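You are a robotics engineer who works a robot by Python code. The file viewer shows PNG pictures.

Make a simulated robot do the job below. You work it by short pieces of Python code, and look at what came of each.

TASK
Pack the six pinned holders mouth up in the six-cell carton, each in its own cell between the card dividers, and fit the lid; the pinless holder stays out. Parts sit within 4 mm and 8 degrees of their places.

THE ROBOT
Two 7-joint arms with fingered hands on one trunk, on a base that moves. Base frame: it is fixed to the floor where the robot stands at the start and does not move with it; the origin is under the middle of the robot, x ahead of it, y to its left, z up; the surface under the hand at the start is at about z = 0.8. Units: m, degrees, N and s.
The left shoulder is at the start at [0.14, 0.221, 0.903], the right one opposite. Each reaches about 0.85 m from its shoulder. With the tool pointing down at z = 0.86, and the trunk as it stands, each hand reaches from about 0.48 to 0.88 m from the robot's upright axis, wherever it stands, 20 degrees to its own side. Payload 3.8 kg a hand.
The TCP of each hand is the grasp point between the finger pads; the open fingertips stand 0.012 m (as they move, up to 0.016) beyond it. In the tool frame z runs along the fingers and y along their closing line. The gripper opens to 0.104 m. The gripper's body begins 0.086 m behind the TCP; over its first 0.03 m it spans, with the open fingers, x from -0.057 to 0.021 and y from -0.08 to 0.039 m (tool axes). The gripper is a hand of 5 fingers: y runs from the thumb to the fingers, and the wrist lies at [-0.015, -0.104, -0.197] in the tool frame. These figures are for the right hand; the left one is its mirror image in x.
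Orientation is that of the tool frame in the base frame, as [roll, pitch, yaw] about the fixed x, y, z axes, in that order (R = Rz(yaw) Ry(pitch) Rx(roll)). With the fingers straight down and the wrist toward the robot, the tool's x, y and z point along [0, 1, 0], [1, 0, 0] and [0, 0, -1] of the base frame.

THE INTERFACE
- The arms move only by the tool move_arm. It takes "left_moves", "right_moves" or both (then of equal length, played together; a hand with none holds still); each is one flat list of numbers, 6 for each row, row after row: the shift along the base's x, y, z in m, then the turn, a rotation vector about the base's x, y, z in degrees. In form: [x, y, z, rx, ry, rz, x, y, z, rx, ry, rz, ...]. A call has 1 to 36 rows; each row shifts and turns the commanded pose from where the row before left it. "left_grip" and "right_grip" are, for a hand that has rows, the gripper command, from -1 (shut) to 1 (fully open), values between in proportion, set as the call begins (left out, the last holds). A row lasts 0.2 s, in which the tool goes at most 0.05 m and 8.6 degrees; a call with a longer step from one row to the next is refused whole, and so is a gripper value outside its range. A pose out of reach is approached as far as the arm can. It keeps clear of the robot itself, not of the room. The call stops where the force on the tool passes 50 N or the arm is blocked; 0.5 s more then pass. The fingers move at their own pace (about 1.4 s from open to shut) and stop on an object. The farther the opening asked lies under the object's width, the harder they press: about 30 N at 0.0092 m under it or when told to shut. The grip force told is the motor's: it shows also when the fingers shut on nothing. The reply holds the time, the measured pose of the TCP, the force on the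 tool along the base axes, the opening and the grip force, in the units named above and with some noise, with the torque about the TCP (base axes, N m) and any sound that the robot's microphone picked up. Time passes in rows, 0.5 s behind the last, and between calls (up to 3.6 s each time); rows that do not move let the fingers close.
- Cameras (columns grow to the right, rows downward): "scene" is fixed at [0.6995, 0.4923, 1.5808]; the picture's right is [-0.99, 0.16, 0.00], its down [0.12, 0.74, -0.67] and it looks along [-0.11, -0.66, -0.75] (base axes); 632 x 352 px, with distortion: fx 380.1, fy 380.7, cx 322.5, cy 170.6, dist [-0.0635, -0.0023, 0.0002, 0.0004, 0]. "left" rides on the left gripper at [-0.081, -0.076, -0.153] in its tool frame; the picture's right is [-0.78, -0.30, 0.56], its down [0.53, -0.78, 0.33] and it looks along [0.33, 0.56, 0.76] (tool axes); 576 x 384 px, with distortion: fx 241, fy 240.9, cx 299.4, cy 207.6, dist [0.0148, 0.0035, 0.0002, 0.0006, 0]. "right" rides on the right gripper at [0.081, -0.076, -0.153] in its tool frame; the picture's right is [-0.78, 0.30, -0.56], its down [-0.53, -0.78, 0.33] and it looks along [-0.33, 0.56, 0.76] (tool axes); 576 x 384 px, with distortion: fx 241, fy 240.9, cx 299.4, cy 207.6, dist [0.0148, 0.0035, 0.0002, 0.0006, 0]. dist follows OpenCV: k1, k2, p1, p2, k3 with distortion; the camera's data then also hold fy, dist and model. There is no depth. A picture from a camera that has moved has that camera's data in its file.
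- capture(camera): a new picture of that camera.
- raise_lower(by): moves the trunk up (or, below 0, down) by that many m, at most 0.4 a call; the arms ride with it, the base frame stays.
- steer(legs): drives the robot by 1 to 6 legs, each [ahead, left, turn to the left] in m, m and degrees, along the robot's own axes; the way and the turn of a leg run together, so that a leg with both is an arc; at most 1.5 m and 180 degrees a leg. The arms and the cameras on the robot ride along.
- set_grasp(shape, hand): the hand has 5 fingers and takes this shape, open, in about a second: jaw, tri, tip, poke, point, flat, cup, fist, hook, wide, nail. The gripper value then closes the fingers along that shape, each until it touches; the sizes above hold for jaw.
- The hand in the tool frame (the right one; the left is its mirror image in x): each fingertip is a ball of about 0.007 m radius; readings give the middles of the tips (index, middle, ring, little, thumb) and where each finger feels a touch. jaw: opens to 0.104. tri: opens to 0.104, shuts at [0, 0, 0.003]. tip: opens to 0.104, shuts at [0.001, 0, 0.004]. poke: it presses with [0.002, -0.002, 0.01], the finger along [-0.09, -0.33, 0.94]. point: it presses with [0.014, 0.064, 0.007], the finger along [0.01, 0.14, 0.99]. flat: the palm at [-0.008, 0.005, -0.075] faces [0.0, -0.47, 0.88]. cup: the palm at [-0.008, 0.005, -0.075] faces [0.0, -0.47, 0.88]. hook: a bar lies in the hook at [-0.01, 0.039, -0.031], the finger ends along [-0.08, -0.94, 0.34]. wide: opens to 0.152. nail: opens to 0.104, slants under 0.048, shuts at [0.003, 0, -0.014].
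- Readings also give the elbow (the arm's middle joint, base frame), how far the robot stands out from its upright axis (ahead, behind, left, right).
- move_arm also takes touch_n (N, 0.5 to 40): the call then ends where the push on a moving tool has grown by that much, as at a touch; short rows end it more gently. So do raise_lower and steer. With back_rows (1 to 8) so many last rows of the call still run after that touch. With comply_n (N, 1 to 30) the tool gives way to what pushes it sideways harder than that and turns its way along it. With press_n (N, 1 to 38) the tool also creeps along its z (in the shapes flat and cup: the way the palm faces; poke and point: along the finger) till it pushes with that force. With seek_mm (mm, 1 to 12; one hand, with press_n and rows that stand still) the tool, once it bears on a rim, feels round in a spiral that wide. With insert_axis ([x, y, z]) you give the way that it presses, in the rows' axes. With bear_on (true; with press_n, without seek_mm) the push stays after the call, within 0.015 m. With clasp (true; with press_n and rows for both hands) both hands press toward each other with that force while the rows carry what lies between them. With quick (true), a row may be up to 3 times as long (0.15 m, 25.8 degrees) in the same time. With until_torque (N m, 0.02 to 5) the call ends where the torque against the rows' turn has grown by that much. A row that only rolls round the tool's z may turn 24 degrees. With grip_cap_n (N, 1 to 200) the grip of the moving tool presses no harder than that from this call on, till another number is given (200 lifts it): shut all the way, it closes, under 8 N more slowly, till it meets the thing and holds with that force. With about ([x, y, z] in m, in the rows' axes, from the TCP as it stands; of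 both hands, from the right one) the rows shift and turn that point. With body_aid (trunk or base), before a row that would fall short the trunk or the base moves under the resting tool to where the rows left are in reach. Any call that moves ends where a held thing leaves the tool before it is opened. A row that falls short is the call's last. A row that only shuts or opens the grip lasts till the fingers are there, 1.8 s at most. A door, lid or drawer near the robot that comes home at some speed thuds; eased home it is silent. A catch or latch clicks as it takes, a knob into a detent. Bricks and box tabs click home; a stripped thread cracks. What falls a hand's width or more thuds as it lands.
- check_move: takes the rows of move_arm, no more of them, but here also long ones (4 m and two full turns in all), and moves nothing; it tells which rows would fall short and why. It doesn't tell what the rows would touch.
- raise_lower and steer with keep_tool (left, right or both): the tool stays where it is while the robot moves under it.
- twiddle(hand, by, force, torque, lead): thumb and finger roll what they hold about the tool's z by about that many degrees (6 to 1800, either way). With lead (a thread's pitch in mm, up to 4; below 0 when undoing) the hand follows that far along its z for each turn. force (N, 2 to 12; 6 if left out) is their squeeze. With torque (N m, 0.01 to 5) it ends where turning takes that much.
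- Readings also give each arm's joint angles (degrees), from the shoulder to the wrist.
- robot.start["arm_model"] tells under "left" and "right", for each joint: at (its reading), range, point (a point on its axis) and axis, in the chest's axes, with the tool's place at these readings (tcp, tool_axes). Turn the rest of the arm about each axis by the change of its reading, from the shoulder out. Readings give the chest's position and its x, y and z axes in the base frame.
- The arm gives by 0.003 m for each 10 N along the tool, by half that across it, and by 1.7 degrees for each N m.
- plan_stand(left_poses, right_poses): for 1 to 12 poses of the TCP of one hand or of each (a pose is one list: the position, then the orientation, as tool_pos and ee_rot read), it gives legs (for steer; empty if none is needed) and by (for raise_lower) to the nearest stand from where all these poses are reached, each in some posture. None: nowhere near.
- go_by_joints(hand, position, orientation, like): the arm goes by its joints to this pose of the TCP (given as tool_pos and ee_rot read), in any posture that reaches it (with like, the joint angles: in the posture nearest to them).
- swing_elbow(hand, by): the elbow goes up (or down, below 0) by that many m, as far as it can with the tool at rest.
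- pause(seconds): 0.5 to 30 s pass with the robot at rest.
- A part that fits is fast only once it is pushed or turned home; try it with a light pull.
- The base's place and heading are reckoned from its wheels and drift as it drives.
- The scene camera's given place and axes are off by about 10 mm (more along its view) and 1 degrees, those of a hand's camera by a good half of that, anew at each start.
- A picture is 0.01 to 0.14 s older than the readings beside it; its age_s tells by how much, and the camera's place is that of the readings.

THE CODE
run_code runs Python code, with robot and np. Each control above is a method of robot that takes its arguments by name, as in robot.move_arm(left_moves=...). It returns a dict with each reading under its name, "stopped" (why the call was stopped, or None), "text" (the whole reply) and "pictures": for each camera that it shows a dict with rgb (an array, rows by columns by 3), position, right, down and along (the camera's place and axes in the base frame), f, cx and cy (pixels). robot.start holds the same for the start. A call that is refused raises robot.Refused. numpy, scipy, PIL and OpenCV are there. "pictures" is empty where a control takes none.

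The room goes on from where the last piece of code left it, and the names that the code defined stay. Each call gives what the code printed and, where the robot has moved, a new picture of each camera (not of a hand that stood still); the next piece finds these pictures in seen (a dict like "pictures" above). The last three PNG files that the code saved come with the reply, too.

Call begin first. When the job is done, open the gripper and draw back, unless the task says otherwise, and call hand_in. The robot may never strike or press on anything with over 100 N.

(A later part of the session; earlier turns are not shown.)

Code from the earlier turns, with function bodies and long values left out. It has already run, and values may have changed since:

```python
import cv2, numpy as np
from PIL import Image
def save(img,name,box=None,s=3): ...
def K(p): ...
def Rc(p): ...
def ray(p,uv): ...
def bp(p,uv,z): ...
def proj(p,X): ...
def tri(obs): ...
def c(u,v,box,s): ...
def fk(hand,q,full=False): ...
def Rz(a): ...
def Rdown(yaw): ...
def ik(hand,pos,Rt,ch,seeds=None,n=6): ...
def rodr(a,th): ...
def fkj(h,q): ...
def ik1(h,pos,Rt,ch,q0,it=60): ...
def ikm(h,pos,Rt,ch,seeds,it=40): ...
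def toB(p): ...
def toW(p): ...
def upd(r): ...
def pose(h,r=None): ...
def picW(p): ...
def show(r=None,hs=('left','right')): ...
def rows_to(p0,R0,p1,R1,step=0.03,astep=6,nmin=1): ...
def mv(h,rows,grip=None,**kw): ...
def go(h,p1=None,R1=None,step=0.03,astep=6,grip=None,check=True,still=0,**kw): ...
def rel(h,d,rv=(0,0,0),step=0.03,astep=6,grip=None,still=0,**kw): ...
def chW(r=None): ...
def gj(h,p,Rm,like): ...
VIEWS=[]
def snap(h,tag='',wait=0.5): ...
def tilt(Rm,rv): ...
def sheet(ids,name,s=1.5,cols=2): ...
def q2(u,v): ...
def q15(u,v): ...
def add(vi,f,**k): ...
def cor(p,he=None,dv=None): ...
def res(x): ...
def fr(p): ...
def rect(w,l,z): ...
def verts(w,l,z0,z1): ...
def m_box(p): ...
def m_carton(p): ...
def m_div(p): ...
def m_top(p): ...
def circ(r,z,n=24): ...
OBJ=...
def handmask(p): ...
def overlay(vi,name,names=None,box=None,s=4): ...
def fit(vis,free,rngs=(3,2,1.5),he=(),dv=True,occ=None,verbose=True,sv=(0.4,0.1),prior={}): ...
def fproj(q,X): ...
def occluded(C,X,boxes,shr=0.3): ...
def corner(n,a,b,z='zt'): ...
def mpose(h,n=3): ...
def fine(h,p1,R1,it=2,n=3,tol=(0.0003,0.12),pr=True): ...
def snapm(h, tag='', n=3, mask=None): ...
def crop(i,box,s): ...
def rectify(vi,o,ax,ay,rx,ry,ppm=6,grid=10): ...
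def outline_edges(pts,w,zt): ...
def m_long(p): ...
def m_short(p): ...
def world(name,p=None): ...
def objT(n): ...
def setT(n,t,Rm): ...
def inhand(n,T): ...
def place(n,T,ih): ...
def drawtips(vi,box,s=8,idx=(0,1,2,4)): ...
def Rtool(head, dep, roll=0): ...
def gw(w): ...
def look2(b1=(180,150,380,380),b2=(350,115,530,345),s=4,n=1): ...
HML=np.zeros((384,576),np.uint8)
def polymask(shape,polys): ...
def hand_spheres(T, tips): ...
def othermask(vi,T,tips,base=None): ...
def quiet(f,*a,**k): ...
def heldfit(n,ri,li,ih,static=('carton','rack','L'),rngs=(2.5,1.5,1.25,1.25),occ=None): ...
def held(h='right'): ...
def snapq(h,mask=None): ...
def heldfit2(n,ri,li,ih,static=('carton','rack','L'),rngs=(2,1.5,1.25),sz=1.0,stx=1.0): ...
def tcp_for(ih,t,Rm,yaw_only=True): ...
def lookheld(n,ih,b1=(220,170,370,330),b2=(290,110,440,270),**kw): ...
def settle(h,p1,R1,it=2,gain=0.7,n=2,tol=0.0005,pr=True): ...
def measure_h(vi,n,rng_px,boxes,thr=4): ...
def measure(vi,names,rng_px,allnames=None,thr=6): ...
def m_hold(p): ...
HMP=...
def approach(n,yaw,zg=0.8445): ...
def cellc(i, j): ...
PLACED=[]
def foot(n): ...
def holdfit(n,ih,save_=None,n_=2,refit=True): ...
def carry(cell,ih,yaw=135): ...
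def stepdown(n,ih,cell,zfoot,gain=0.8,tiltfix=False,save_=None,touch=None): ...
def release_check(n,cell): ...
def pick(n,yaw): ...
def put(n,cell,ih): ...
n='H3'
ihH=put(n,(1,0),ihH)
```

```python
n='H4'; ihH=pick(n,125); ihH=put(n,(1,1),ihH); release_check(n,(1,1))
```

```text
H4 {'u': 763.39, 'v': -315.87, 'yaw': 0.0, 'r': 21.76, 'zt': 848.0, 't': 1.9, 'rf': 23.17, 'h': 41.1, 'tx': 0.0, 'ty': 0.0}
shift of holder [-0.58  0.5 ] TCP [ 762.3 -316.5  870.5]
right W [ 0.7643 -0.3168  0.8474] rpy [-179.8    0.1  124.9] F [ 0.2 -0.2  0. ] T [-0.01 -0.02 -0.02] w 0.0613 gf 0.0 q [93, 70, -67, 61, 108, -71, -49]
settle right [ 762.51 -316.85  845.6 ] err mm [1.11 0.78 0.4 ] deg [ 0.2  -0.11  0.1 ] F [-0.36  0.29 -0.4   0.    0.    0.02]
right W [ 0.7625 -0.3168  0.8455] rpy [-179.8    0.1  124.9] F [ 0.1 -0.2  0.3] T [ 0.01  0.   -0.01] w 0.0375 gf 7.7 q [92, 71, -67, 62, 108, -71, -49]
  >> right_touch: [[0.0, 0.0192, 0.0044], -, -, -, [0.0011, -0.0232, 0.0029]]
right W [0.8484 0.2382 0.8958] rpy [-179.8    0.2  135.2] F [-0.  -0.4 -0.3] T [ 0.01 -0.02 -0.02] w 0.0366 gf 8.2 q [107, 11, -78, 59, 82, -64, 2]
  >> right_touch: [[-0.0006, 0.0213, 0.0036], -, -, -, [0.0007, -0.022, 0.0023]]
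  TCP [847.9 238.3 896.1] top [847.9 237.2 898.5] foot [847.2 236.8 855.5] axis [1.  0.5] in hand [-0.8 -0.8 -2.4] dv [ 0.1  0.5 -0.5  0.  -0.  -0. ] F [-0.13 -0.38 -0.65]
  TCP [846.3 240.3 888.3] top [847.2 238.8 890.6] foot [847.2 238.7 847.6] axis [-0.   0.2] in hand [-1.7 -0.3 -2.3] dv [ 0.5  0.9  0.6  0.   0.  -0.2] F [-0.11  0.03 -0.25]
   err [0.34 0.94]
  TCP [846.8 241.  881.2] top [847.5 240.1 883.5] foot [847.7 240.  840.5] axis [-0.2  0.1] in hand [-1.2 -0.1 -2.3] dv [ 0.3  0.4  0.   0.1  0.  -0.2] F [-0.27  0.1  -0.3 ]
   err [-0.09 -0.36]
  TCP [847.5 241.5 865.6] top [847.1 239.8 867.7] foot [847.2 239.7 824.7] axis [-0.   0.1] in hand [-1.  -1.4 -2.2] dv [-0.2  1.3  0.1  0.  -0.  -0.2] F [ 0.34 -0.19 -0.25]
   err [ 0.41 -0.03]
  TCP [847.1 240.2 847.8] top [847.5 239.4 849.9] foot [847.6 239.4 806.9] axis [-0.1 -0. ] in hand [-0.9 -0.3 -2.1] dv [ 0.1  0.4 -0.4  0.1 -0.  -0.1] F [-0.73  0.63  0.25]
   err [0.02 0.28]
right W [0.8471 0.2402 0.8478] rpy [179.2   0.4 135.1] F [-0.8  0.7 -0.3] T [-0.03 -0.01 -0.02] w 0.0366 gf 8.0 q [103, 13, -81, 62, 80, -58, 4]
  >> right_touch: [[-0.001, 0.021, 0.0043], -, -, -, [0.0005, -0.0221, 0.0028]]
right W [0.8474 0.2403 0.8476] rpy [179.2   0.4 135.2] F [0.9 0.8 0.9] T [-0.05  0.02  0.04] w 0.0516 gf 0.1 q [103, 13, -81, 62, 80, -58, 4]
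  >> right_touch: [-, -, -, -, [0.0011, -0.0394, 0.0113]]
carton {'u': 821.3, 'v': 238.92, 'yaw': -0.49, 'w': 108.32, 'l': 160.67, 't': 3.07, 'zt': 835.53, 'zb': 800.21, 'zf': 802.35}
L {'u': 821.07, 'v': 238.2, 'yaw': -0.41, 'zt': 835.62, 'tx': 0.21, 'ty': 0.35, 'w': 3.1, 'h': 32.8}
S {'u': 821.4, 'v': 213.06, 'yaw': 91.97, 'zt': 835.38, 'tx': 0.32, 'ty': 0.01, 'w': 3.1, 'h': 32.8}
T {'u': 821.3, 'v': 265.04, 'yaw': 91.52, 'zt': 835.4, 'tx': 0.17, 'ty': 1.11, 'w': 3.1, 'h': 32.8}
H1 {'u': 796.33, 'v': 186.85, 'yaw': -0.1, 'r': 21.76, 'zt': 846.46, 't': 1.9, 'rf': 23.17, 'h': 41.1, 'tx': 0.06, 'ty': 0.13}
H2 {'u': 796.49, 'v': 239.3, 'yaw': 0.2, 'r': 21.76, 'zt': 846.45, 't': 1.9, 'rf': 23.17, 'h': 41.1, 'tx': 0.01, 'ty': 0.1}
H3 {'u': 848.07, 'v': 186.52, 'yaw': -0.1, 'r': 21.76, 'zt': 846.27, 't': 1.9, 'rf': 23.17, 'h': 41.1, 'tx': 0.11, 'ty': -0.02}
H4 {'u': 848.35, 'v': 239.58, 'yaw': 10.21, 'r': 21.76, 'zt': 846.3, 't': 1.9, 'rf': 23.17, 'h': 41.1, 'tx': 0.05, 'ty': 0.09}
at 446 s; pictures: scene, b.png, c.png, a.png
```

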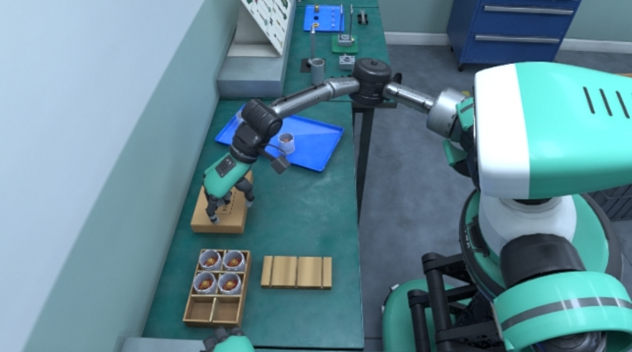

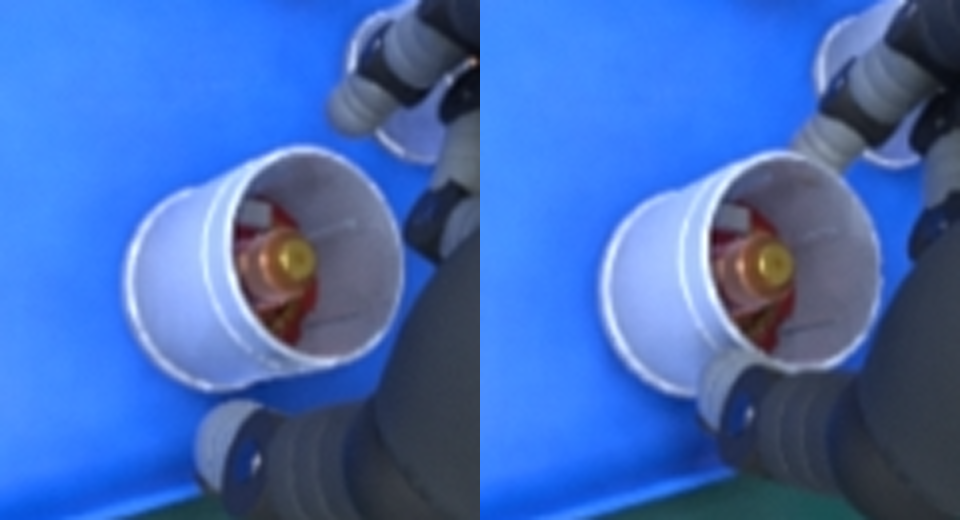

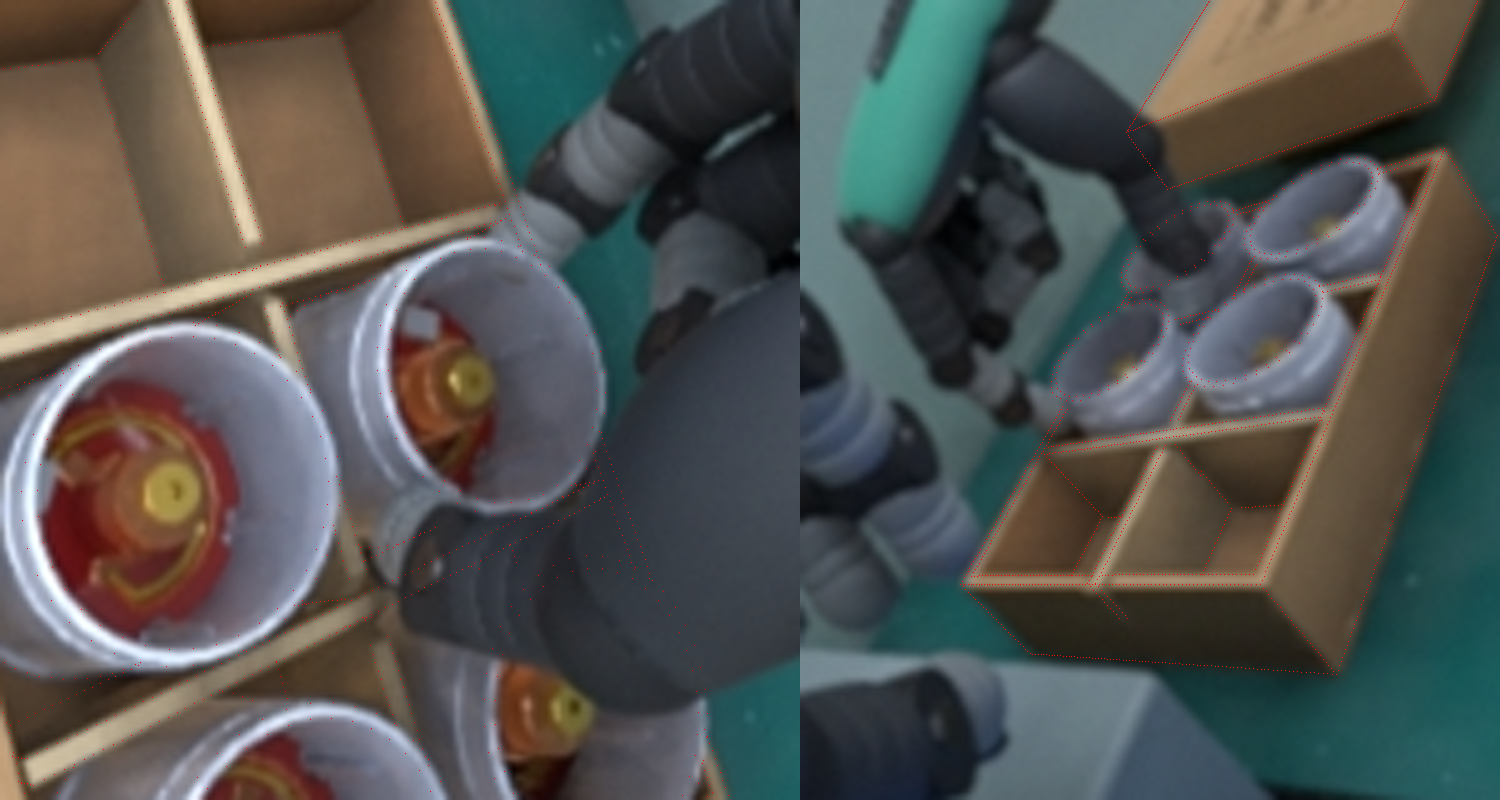

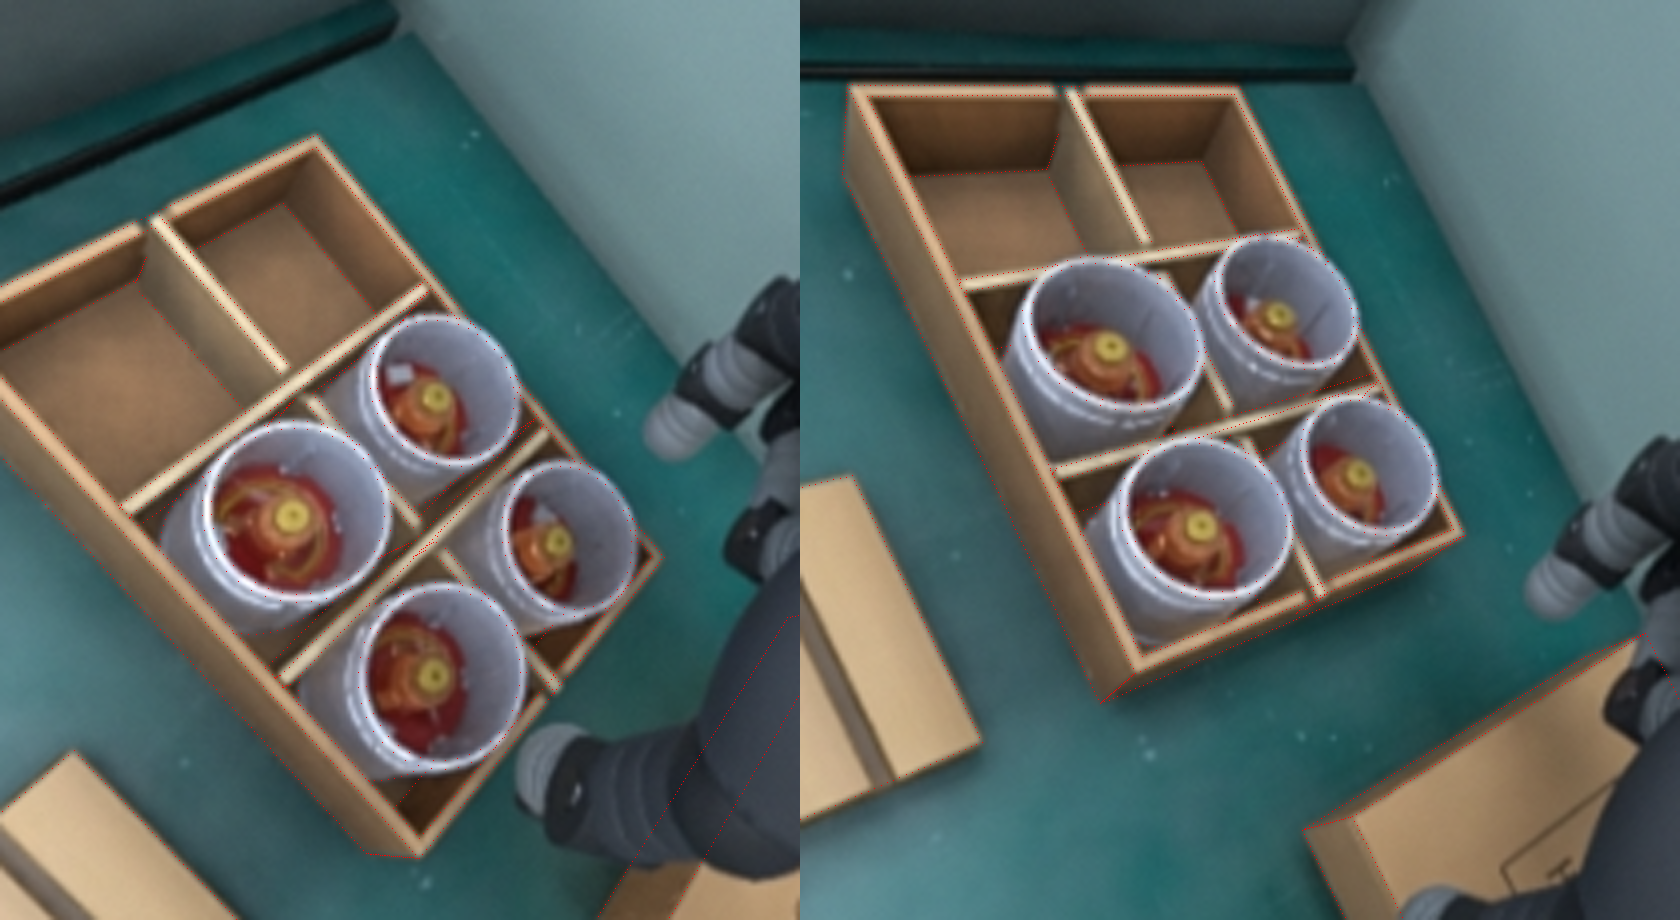

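```python
rel('left',[-0.012,0.025,0.008])
def put(n,cell,ih):
    print('cell',cellc(*cell)); carry(cell,ih)
    a,ih=holdfit(n,ih)
    r,ih=stepdown(n,ih,cell,847,tiltfix=True)
    r,ih=stepdown(n,ih,cell,841)
    e=cellc(*cell)[0]-foot(n)[:2]
    if np.abs(e).max()>0.8:
        r,ih=stepdown(n,ih,cell,838.5,gain=0.6); e=cellc(*cell)[0]-foot(n)[:2]
    assert np.abs(e).max()<1.2
    r,ih=stepdown(n,ih,cell,824,touch=2,gain=0.6); assert not r['stopped']
    zf=foot(n)[2]-(pose('right')[0][2]*1000-849.6)
    r,ih=stepdown(n,ih,cell,zf,touch=2,gain=0.6,save_='c.png'); show(hs=['right'])
    assert foot(n)[2]<811
    return ih
n='H5'; ihH=pick(n,120); ihH=put(n,(1,2),ihH); release_check(n,(1,2))
```

```text
H5 {'u': 826.99, 'v': -225.41, 'yaw': 0.0, 'r': 21.76, 'zt': 848.0, 't': 1.9, 'rf': 23.17, 'h': 41.1, 'tx': 0.0, 'ty': 0.0}
shift of holder [0.97 0.43] TCP [ 827.4 -225.8  872.4]
right W [ 0.827  -0.2253  0.8466] rpy [179.9  -0.3 120.1] F [0.3 0.4 0.4] T [ 0.01 -0.02 -0.03] w 0.0643 gf 0.1 q [98, 61, -74, 64, 101, -64, -32]
settle right [ 827.   -226.38  845.3 ] err mm [-0.4  0.8  0.7] deg [ 0.22  0.01 -0.1 ] F [ 0.49 -0.72  0.3   0.01 -0.   -0.02]
right W [ 0.827  -0.2264  0.8452] rpy [-179.9    0.2  120.1] F [0.8 0.9 0.2] T [-0.    0.02 -0.01] w 0.0374 gf 8.3 q [98, 61, -74, 64, 101, -63, -32]
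  >> right_touch: [[0.0012, 0.0205, 0.004], -, -, -, [0.001, -0.0237, 0.0027]]
cell (array([847.9255, 291.6313]), [np.float64(49.84589496777846), np.float64(48.64696227837038)])
right W [0.8496 0.29   0.8973] rpy [-179.9    0.3  135.2] F [0.1 0.2 0.3] T [ 0.02  0.02 -0.01] w 0.0386 gf 3.7 q [108, 1, -79, 48, 83, -62, 1]
  >> right_touch: [[0.0009, 0.0201, 0.0039], -, -, -, [0.0002, -0.0247, 0.0026]]
  TCP [849.6 289.8 897.4] top [849.4 289.8 900.3] foot [848.8 288.9 857.3] axis [0.8 1.2] in hand [ 0.2 -0.2 -2.9] dv [ 0.5 -0.   0.5  0.   0.1 -0. ] F [-0.23 -0.4  -0.2 ]
  TCP [850.9 292.  886.6] top [849.1 292.  889.5] foot [848.8 291.8 846.5] axis [0.4 0.2] in hand [ 1.3 -1.3 -3. ] dv [-0.2  0.  -0.4 -0.  -0.1 -0. ] F [ 0.07  0.98 -0.6 ]
   err [-0.92 -0.17]
  TCP [849.8 291.8 881.4] top [848.7 291.5 884.5] foot [848.5 291.3 841.5] axis [0.3 0.3] in hand [ 0.6 -0.9 -3.2] dv [ 0.3  0.1 -0.3 -0.  -0.  -0. ] F [-0.3   0.25 -0.3 ]
   err [-0.54  0.32]
  TCP [849.5 292.  864.8] top [848.2 291.1 867.9] foot [848.9 291.3 824.9] axis [-1.  -0.2] in hand [ 0.3 -1.5 -3.1] dv [ 0.2  0.2  0.3 -0.1  0.   0. ] F [ 0.3  -0.81 -0.25]
   err [-1.02  0.33]
  TCP [849.1 292.  849.7] top [846.8 291.4 852.8] foot [847.3 291.8 809.8] axis [-0.6 -0.5] in hand [ 1.2 -2.  -3.1] dv [-0.   0.5 -0.4 -0.1 -0.   0. ] F [ 0.77  0.8  -0.15]
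   err [ 0.64 -0.15]
right W [0.8491 0.292  0.8497] rpy [179.1   0.  135.3] F [0.7 1.  0.1] T [ 0.   -0.02  0.01] w 0.0382 gf 3.8 q [106, 4, -84, 52, 83, -56, 4]
  >> right_touch: [[0.0007, 0.0204, 0.0038], -, -, -, [0.0011, -0.0246, 0.0025]]
right W [0.8491 0.292  0.8497] rpy [179.1   0.  135.3] F [ 0.   0.  -0.5] T [-0.    0.01 -0.01] w 0.0492 gf 0.0 q [106, 4, -84, 52, 83, -56, 4]
carton {'u': 821.38, 'v': 238.86, 'yaw': -0.52, 'w': 108.32, 'l': 160.67, 't': 3.07, 'zt': 835.53, 'zb': 800.21, 'zf': 802.35}
L {'u': 821.1, 'v': 238.08, 'yaw': -0.41, 'zt': 835.62, 'tx': 0.21, 'ty': 0.35, 'w': 3.1, 'h': 32.8}
S {'u': 821.51, 'v': 213.11, 'yaw': 92.03, 'zt': 835.38, 'tx': 0.32, 'ty': 0.01, 'w': 3.1, 'h': 32.8}
T {'u': 821.25, 'v': 264.99, 'yaw': 91.47, 'zt': 835.4, 'tx': 0.17, 'ty': 1.11, 'w': 3.1, 'h': 32.8}
H1 {'u': 796.39, 'v': 186.88, 'yaw': -0.1, 'r': 21.76, 'zt': 846.47, 't': 1.9, 'rf': 23.17, 'h': 41.1, 'tx': 0.16, 'ty': 0.12}
H2 {'u': 796.57, 'v': 239.32, 'yaw': 0.2, 'r': 21.76, 'zt': 846.31, 't': 1.9, 'rf': 23.17, 'h': 41.1, 'tx': 0.04, 'ty': 0.3}
H3 {'u': 848.18, 'v': 186.53, 'yaw': -0.1, 'r': 21.76, 'zt': 846.17, 't': 1.9, 'rf': 23.17, 'h': 41.1, 'tx': 0.14, 'ty': -0.15}
H4 {'u': 848.5, 'v': 239.56, 'yaw': 10.21, 'r': 21.76, 'zt': 846.21, 't': 1.9, 'rf': 23.17, 'h': 41.1, 'tx': -0.02, 'ty': 0.05}
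H5 {'u': 847.57, 'v': 291.26, 'yaw': 15.2, 'r': 21.76, 'zt': 845.79, 't': 1.9, 'rf': 23.17, 'h': 41.1, 'tx': 0.13, 'ty': 0.09}
at 493 s; pictures: scene, right, left, b.png, c.png, a.png
```

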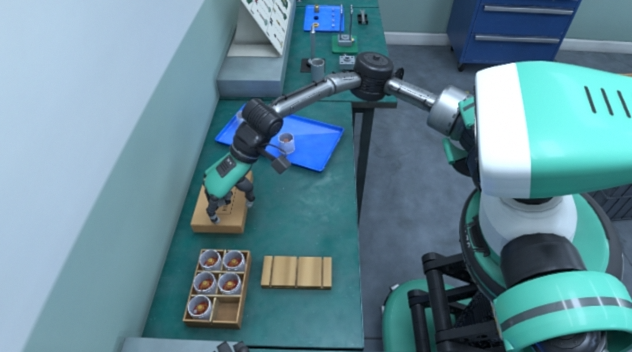

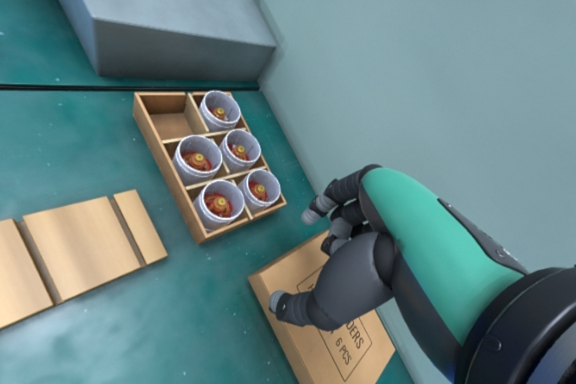

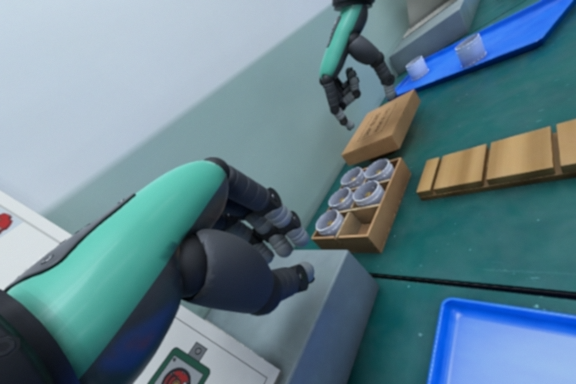

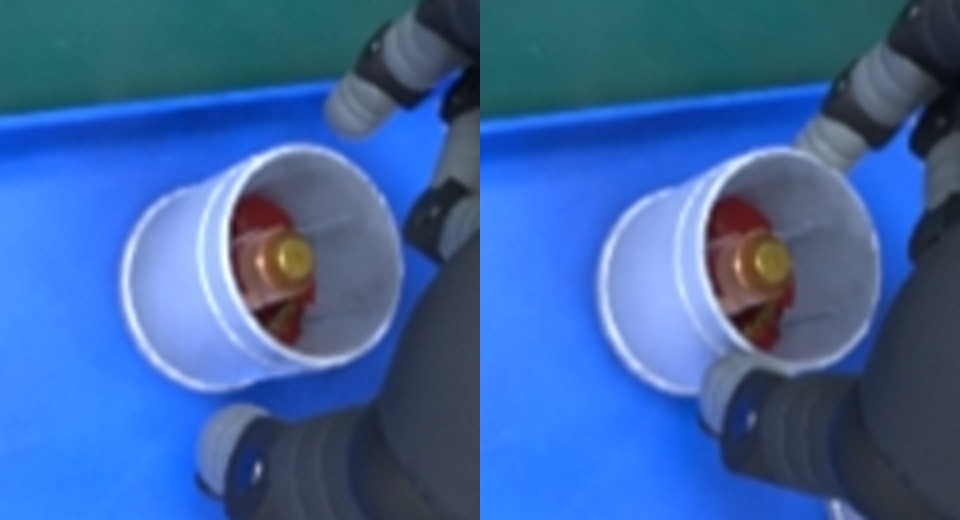

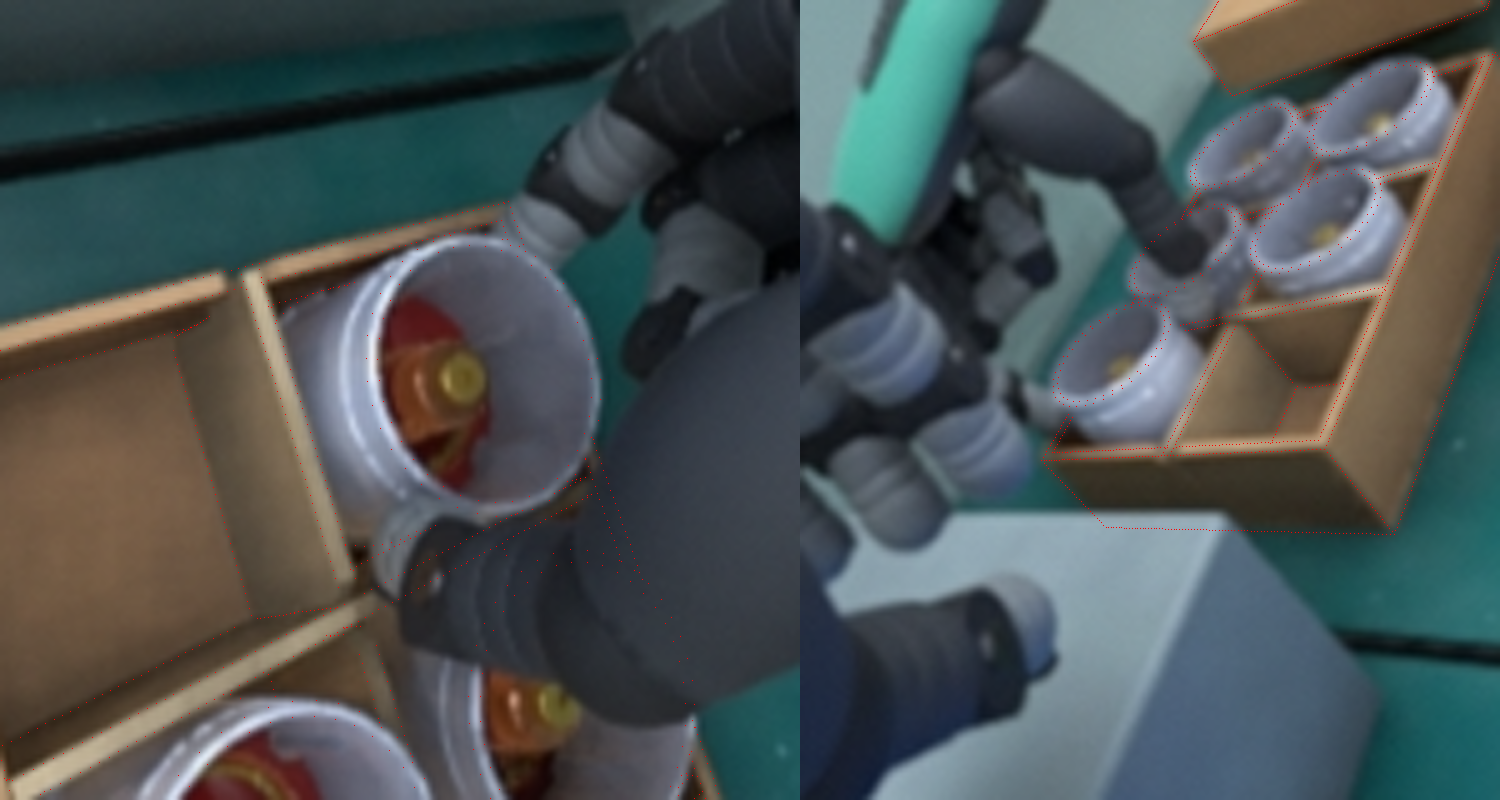

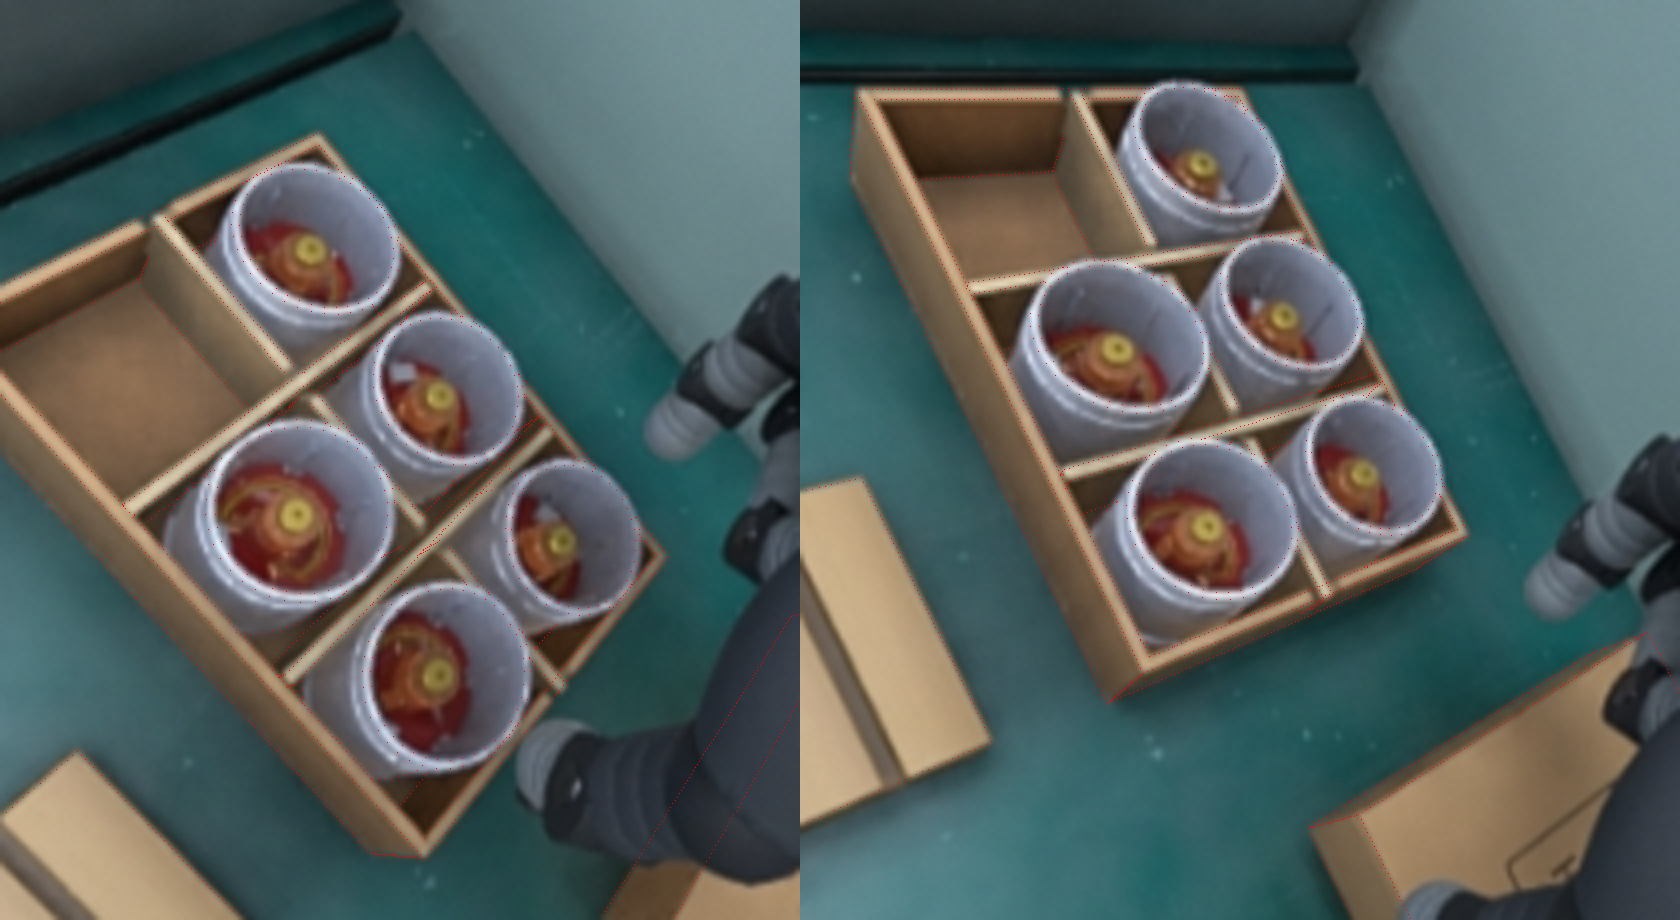

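```python
n='H6'; ihH=pick(n,105); ihH=put(n,(0,2),ihH); release_check(n,(0,2))
```

```text
H6 {'u': 849.44, 'v': -298.2, 'yaw': 0.0, 'r': 21.76, 'zt': 848.0, 't': 1.9, 'rf': 23.17, 'h': 41.1, 'tx': 0.0, 'ty': 0.0}
shift of holder [-0.16 -1.04] TCP [ 849.2 -297.7  868.4]
right W [ 0.8505 -0.2971  0.847 ] rpy [179.9  -0.1 105.1] F [0.2 0.7 0.5] T [0.   0.   0.03] w 0.0603 gf 0.0 q [104, 57, -81, 50, 101, -61, -27]
settle right [ 849.78 -296.61  845.9 ] err mm [-0.28 -1.18  0.1 ] deg [-0.12  0.07 -0.1 ] F [ 0.07 -0.09  0.05 -0.01  0.    0.  ]
right W [ 0.8501 -0.2966  0.8462] rpy [179.9  -0.1 105.1] F [-0.1 -0.2  0. ] T [ 0.02  0.   -0.03] w 0.0392 gf 7.9 q [104, 57, -81, 50, 101, -61, -27]
  >> right_touch: [[-0.0007, 0.0213, 0.0033], -, -, -, [0.0003, -0.0223, 0.0032]]
cell (array([795.345, 291.124]), [np.float64(49.167893706074665), np.float64(50.48223028282413)])
right W [0.7949 0.292  0.8971] rpy [-179.8   -0.1  134.6] F [ 0.6  0.  -0.7] T [ 0.    0.   -0.03] w 0.0393 gf 7.8 q [112, 11, -86, 70, 83, -61, 18]
  >> right_touch: [[-0.0012, 0.0206, 0.004], -, -, -, [0.0006, -0.0226, 0.0033]]
  TCP [794.7 292.3 897. ] top [794.6 291.9 899.2] foot [794.4 291.9 856.2] axis [ 0.2 -0. ] in hand [-0.1 -0.4 -2.1] dv [-0.2  0.2  0.3  0.  -0.1  0. ] F [-0.27  0.1  -0.3 ]
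  TCP [795.3 292.  888.3] top [795.4 291.4 890.4] foot [795.5 291.3 847.4] axis [-0.2  0.1] in hand [-0.5 -0.3 -2.1] dv [-0.1  0.3  0.2  0.  -0.   0. ] F [-0.1  -0.58 -0.3 ]
   err [-0.18 -0.21]
  TCP [795.3 292.5 882. ] top [795.2 291.8 884.1] foot [795.4 291.7 841.1] axis [-0.3  0.1] in hand [-0.5 -0.6 -2.1] dv [-0.1  0.5  0.5 -0.  -0.   0. ] F [0.16 0.49 0.15]
   err [-0.09 -0.58]
  TCP [794.  292.5 864.5] top [794.8 291.8 866.5] foot [795.  291.8 823.5] axis [-0.2  0. ] in hand [-1.1  0.1 -2. ] dv [ 0.4  0.1  0.4 -0.   0.   0.1] F [ 0.64  0.37 -0.25]
   err [ 0.35 -0.65]
  TCP [793.1 291.7 848. ] top [793.  290.7 850. ] foot [792.7 290.6 807.1] axis [0.4 0.1] in hand [-0.6 -0.8 -2. ] dv [-0.1  0.4 -0.5 -0.1  0.   0. ] F [-0.12 -0.17 -0.2 ]
   err [2.65 0.49]
right W [0.7931 0.2917 0.8481] rpy [179.9   0.2 134.6] F [ 0.  -0.6  0. ] T [-0.01  0.04 -0.01] w 0.0393 gf 7.8 q [108, 12, -89, 72, 79, -56, 19]
  >> right_touch: [[-0.0008, 0.0204, 0.0035], -, -, -, [0.0018, -0.0217, 0.0028]]
right W [0.7931 0.2916 0.8482] rpy [180.    0.2 134.6] F [-0.2  1.1  0. ] T [-0.01 -0.    0.03] w 0.0484 gf 0.0 q [108, 12, -89, 72, 79, -56, 19]
carton {'u': 821.27, 'v': 238.95, 'yaw': -0.5, 'w': 108.32, 'l': 160.67, 't': 3.07, 'zt': 835.53, 'zb': 800.21, 'zf': 802.35}
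L {'u': 821.07, 'v': 239.52, 'yaw': -0.43, 'zt': 835.62, 'tx': 0.21, 'ty': 0.35, 'w': 3.1, 'h': 32.8}
S {'u': 821.46, 'v': 213.24, 'yaw': 92.1, 'zt': 835.38, 'tx': 0.32, 'ty': 0.01, 'w': 3.1, 'h': 32.8}
T {'u': 821.11, 'v': 265.1, 'yaw': 91.5, 'zt': 835.4, 'tx': 0.17, 'ty': 1.11, 'w': 3.1, 'h': 32.8}
H1 {'u': 796.38, 'v': 186.95, 'yaw': -0.1, 'r': 21.76, 'zt': 846.18, 't': 1.9, 'rf': 23.17, 'h': 41.1, 'tx': -0.08, 'ty': 0.08}
H2 {'u': 796.59, 'v': 239.46, 'yaw': 0.2, 'r': 21.76, 'zt': 846.05, 't': 1.9, 'rf': 23.17, 'h': 41.1, 'tx': 0.19, 'ty': 0.04}
H3 {'u': 848.02, 'v': 186.64, 'yaw': -0.1, 'r': 21.76, 'zt': 846.22, 't': 1.9, 'rf': 23.17, 'h': 41.1, 'tx': 0.11, 'ty': -0.19}
H4 {'u': 848.51, 'v': 239.75, 'yaw': 10.21, 'r': 21.76, 'zt': 845.98, 't': 1.9, 'rf': 23.17, 'h': 41.1, 'tx': -0.12, 'ty': -0.01}
H5 {'u': 847.49, 'v': 291.42, 'yaw': 15.2, 'r': 21.76, 'zt': 845.75, 't': 1.9, 'rf': 23.17, 'h': 41.1, 'tx': 0.11, 'ty': -0.06}
H6 {'u': 796.46, 'v': 290.59, 'yaw': 29.5, 'r': 21.76, 'zt': 845.62, 't': 1.9, 'rf': 23.17, 'h': 41.1, 'tx': -0.12, 'ty': 0.11}
at 539 s; pictures: scene, b.png, c.png, a.png
```

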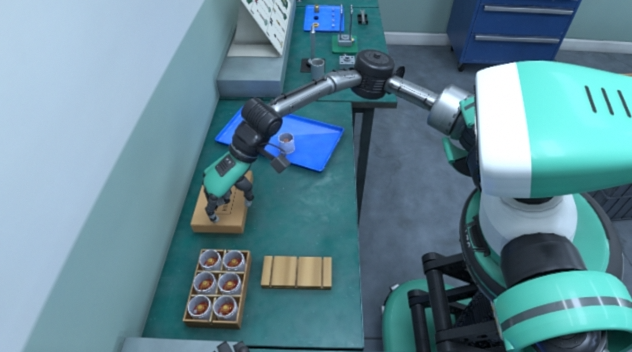

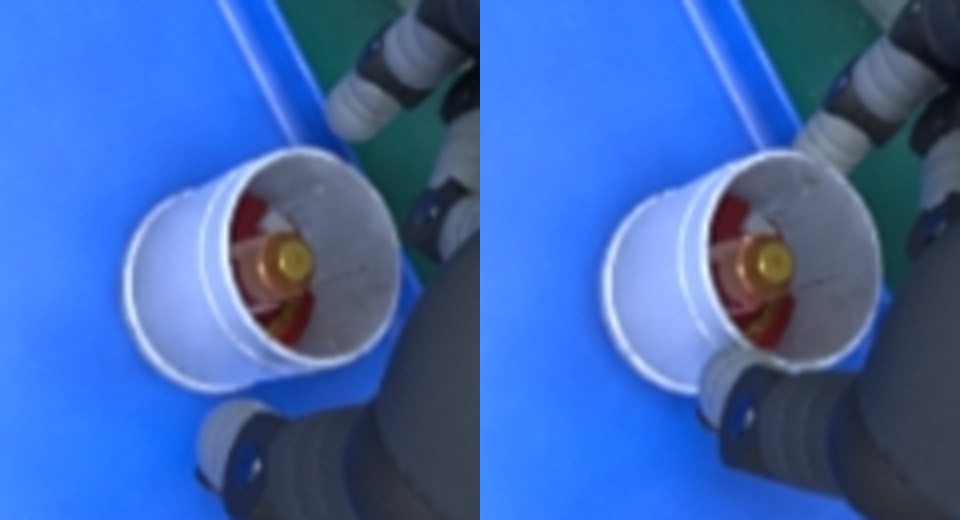

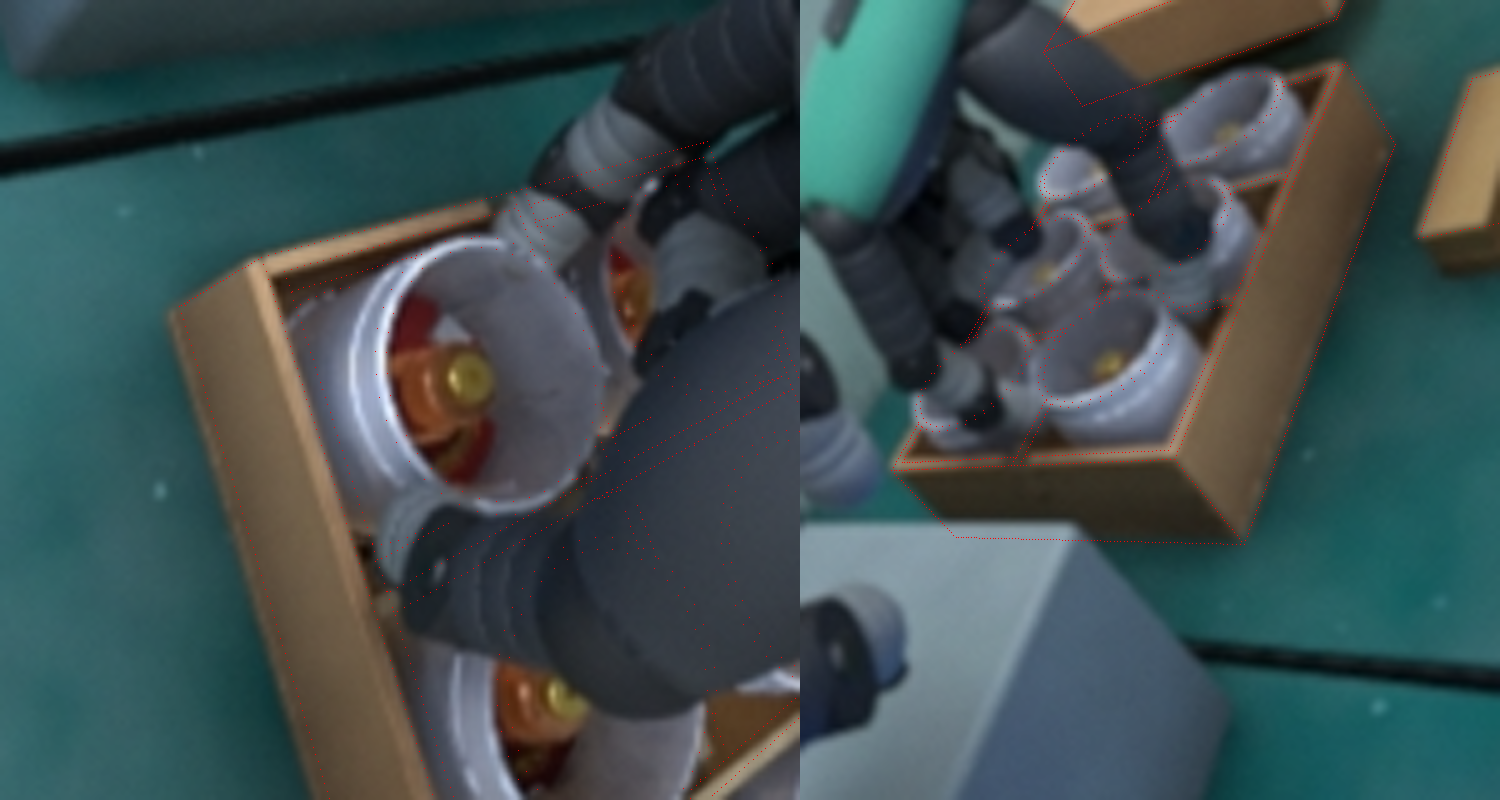

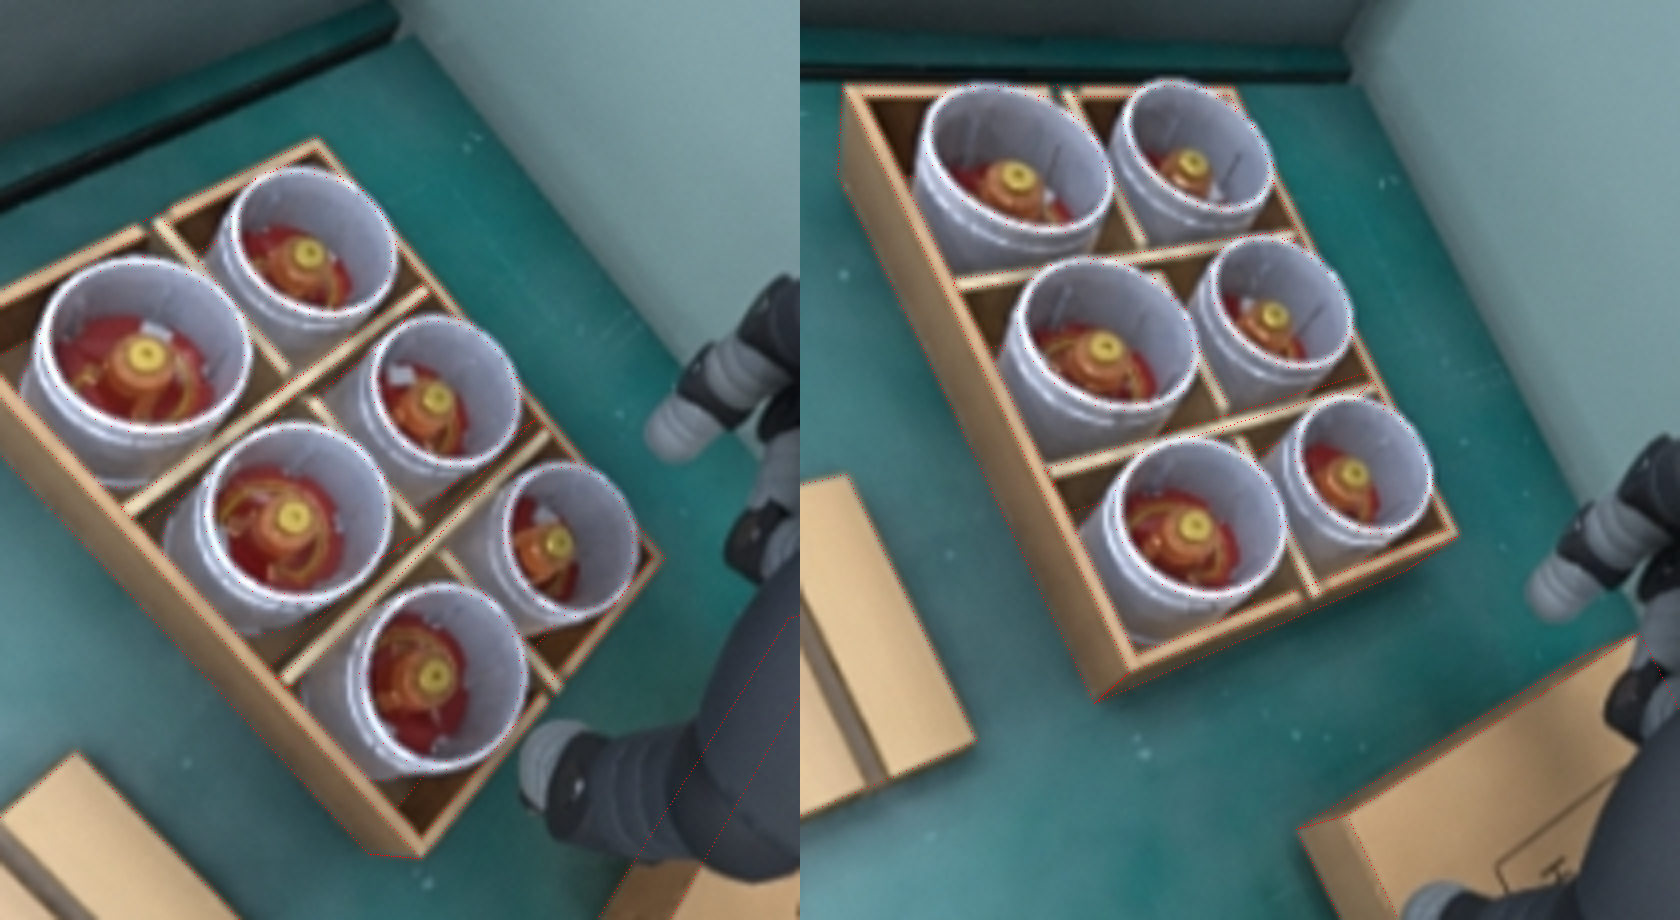

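```python
p=OBJ['carton'][1]; o_,Rm_=fr(p)
for n in PLACED+['L','S','T']:
    q=OBJ[n][1]; print(n,(Rm_.T@(np.array([q['u'],q['v'],0])-o_))[:2].round(1),round(q['zt'],1))
print('wall',bp(cor(VIEWS[1]),q2(455,143),0.8),bp(cor(VIEWS[1]),q2(600,335),0.8),bp(cor(VIEWS[9]),q15(1120,655),0.8),bp(cor(VIEWS[11]),q15(1285,250),0.8),bp(cor(VIEWS[10]),q15(370,210),0.8))
go('right',[0.76,0.02,0.94],Rdown(90))
r=upd(robot.set_grasp(shape='wide',hand='right')); print(r['right_grip_width'],r['right_fingertips'])
for g in (0.8,0.54):
    r=rel('right',[0,0,0],grip=g,still=2); print(g,r['right_grip_width'],r['right_fingertips'])
    if g==0.8: w0=snapq('left',HML)
w1=snapq('left',HML); w2=snapm('right',n=2)
Image.fromarray(np.hstack([crop(w0,(300,0,480,200),4),crop(w1,(300,0,480,200),4)])).save('a.png')
```

```text
H1 [-24.4 -52.2] 846.2
H2 [-24.7   0.3] 846.1
H3 [ 27.2 -52.1] 846.2
H4 [27.2  1. ] 846.0
H5 [25.8 52.7] 845.8
H6 [-25.3  51.4] 845.6
L [-0.2  0.6] 835.6
S [  0.4 -25.7] 835.4
T [-0.4 26.2] 835.4
wall [0.9613 0.3496 0.8   ] [0.9551 0.1335 0.8   ] [0.9657 0.1394 0.8   ] [ 0.9409 -0.1144  0.8   ] [ 0.9701 -0.1914  0.8   ]
0.1477 [[0.0053, 0.0806, -0.0128], [-0.0107, 0.0811, -0.0123], [-0.0296, 0.079, -0.0137], [-0.0477, 0.0696, -0.0303], [-0.0019, -0.0823, -0.0131]]
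0.8 0.1368 [[0.0059, 0.0739, -0.0076], [-0.0113, 0.0749, -0.007], [-0.0263, 0.0759, -0.0113], [-0.0435, 0.0711, -0.0323], [0.0, -0.0747, -0.0074]]
0.54 0.1174 [[0.0061, 0.0652, -0.0004], [-0.0107, 0.0656, 0.0002], [-0.0266, 0.0665, -0.0037], [-0.043, 0.0625, -0.0235], [-0.0006, -0.0654, -0.0021]]
at 545 s; pictures: scene, right, a.png
```

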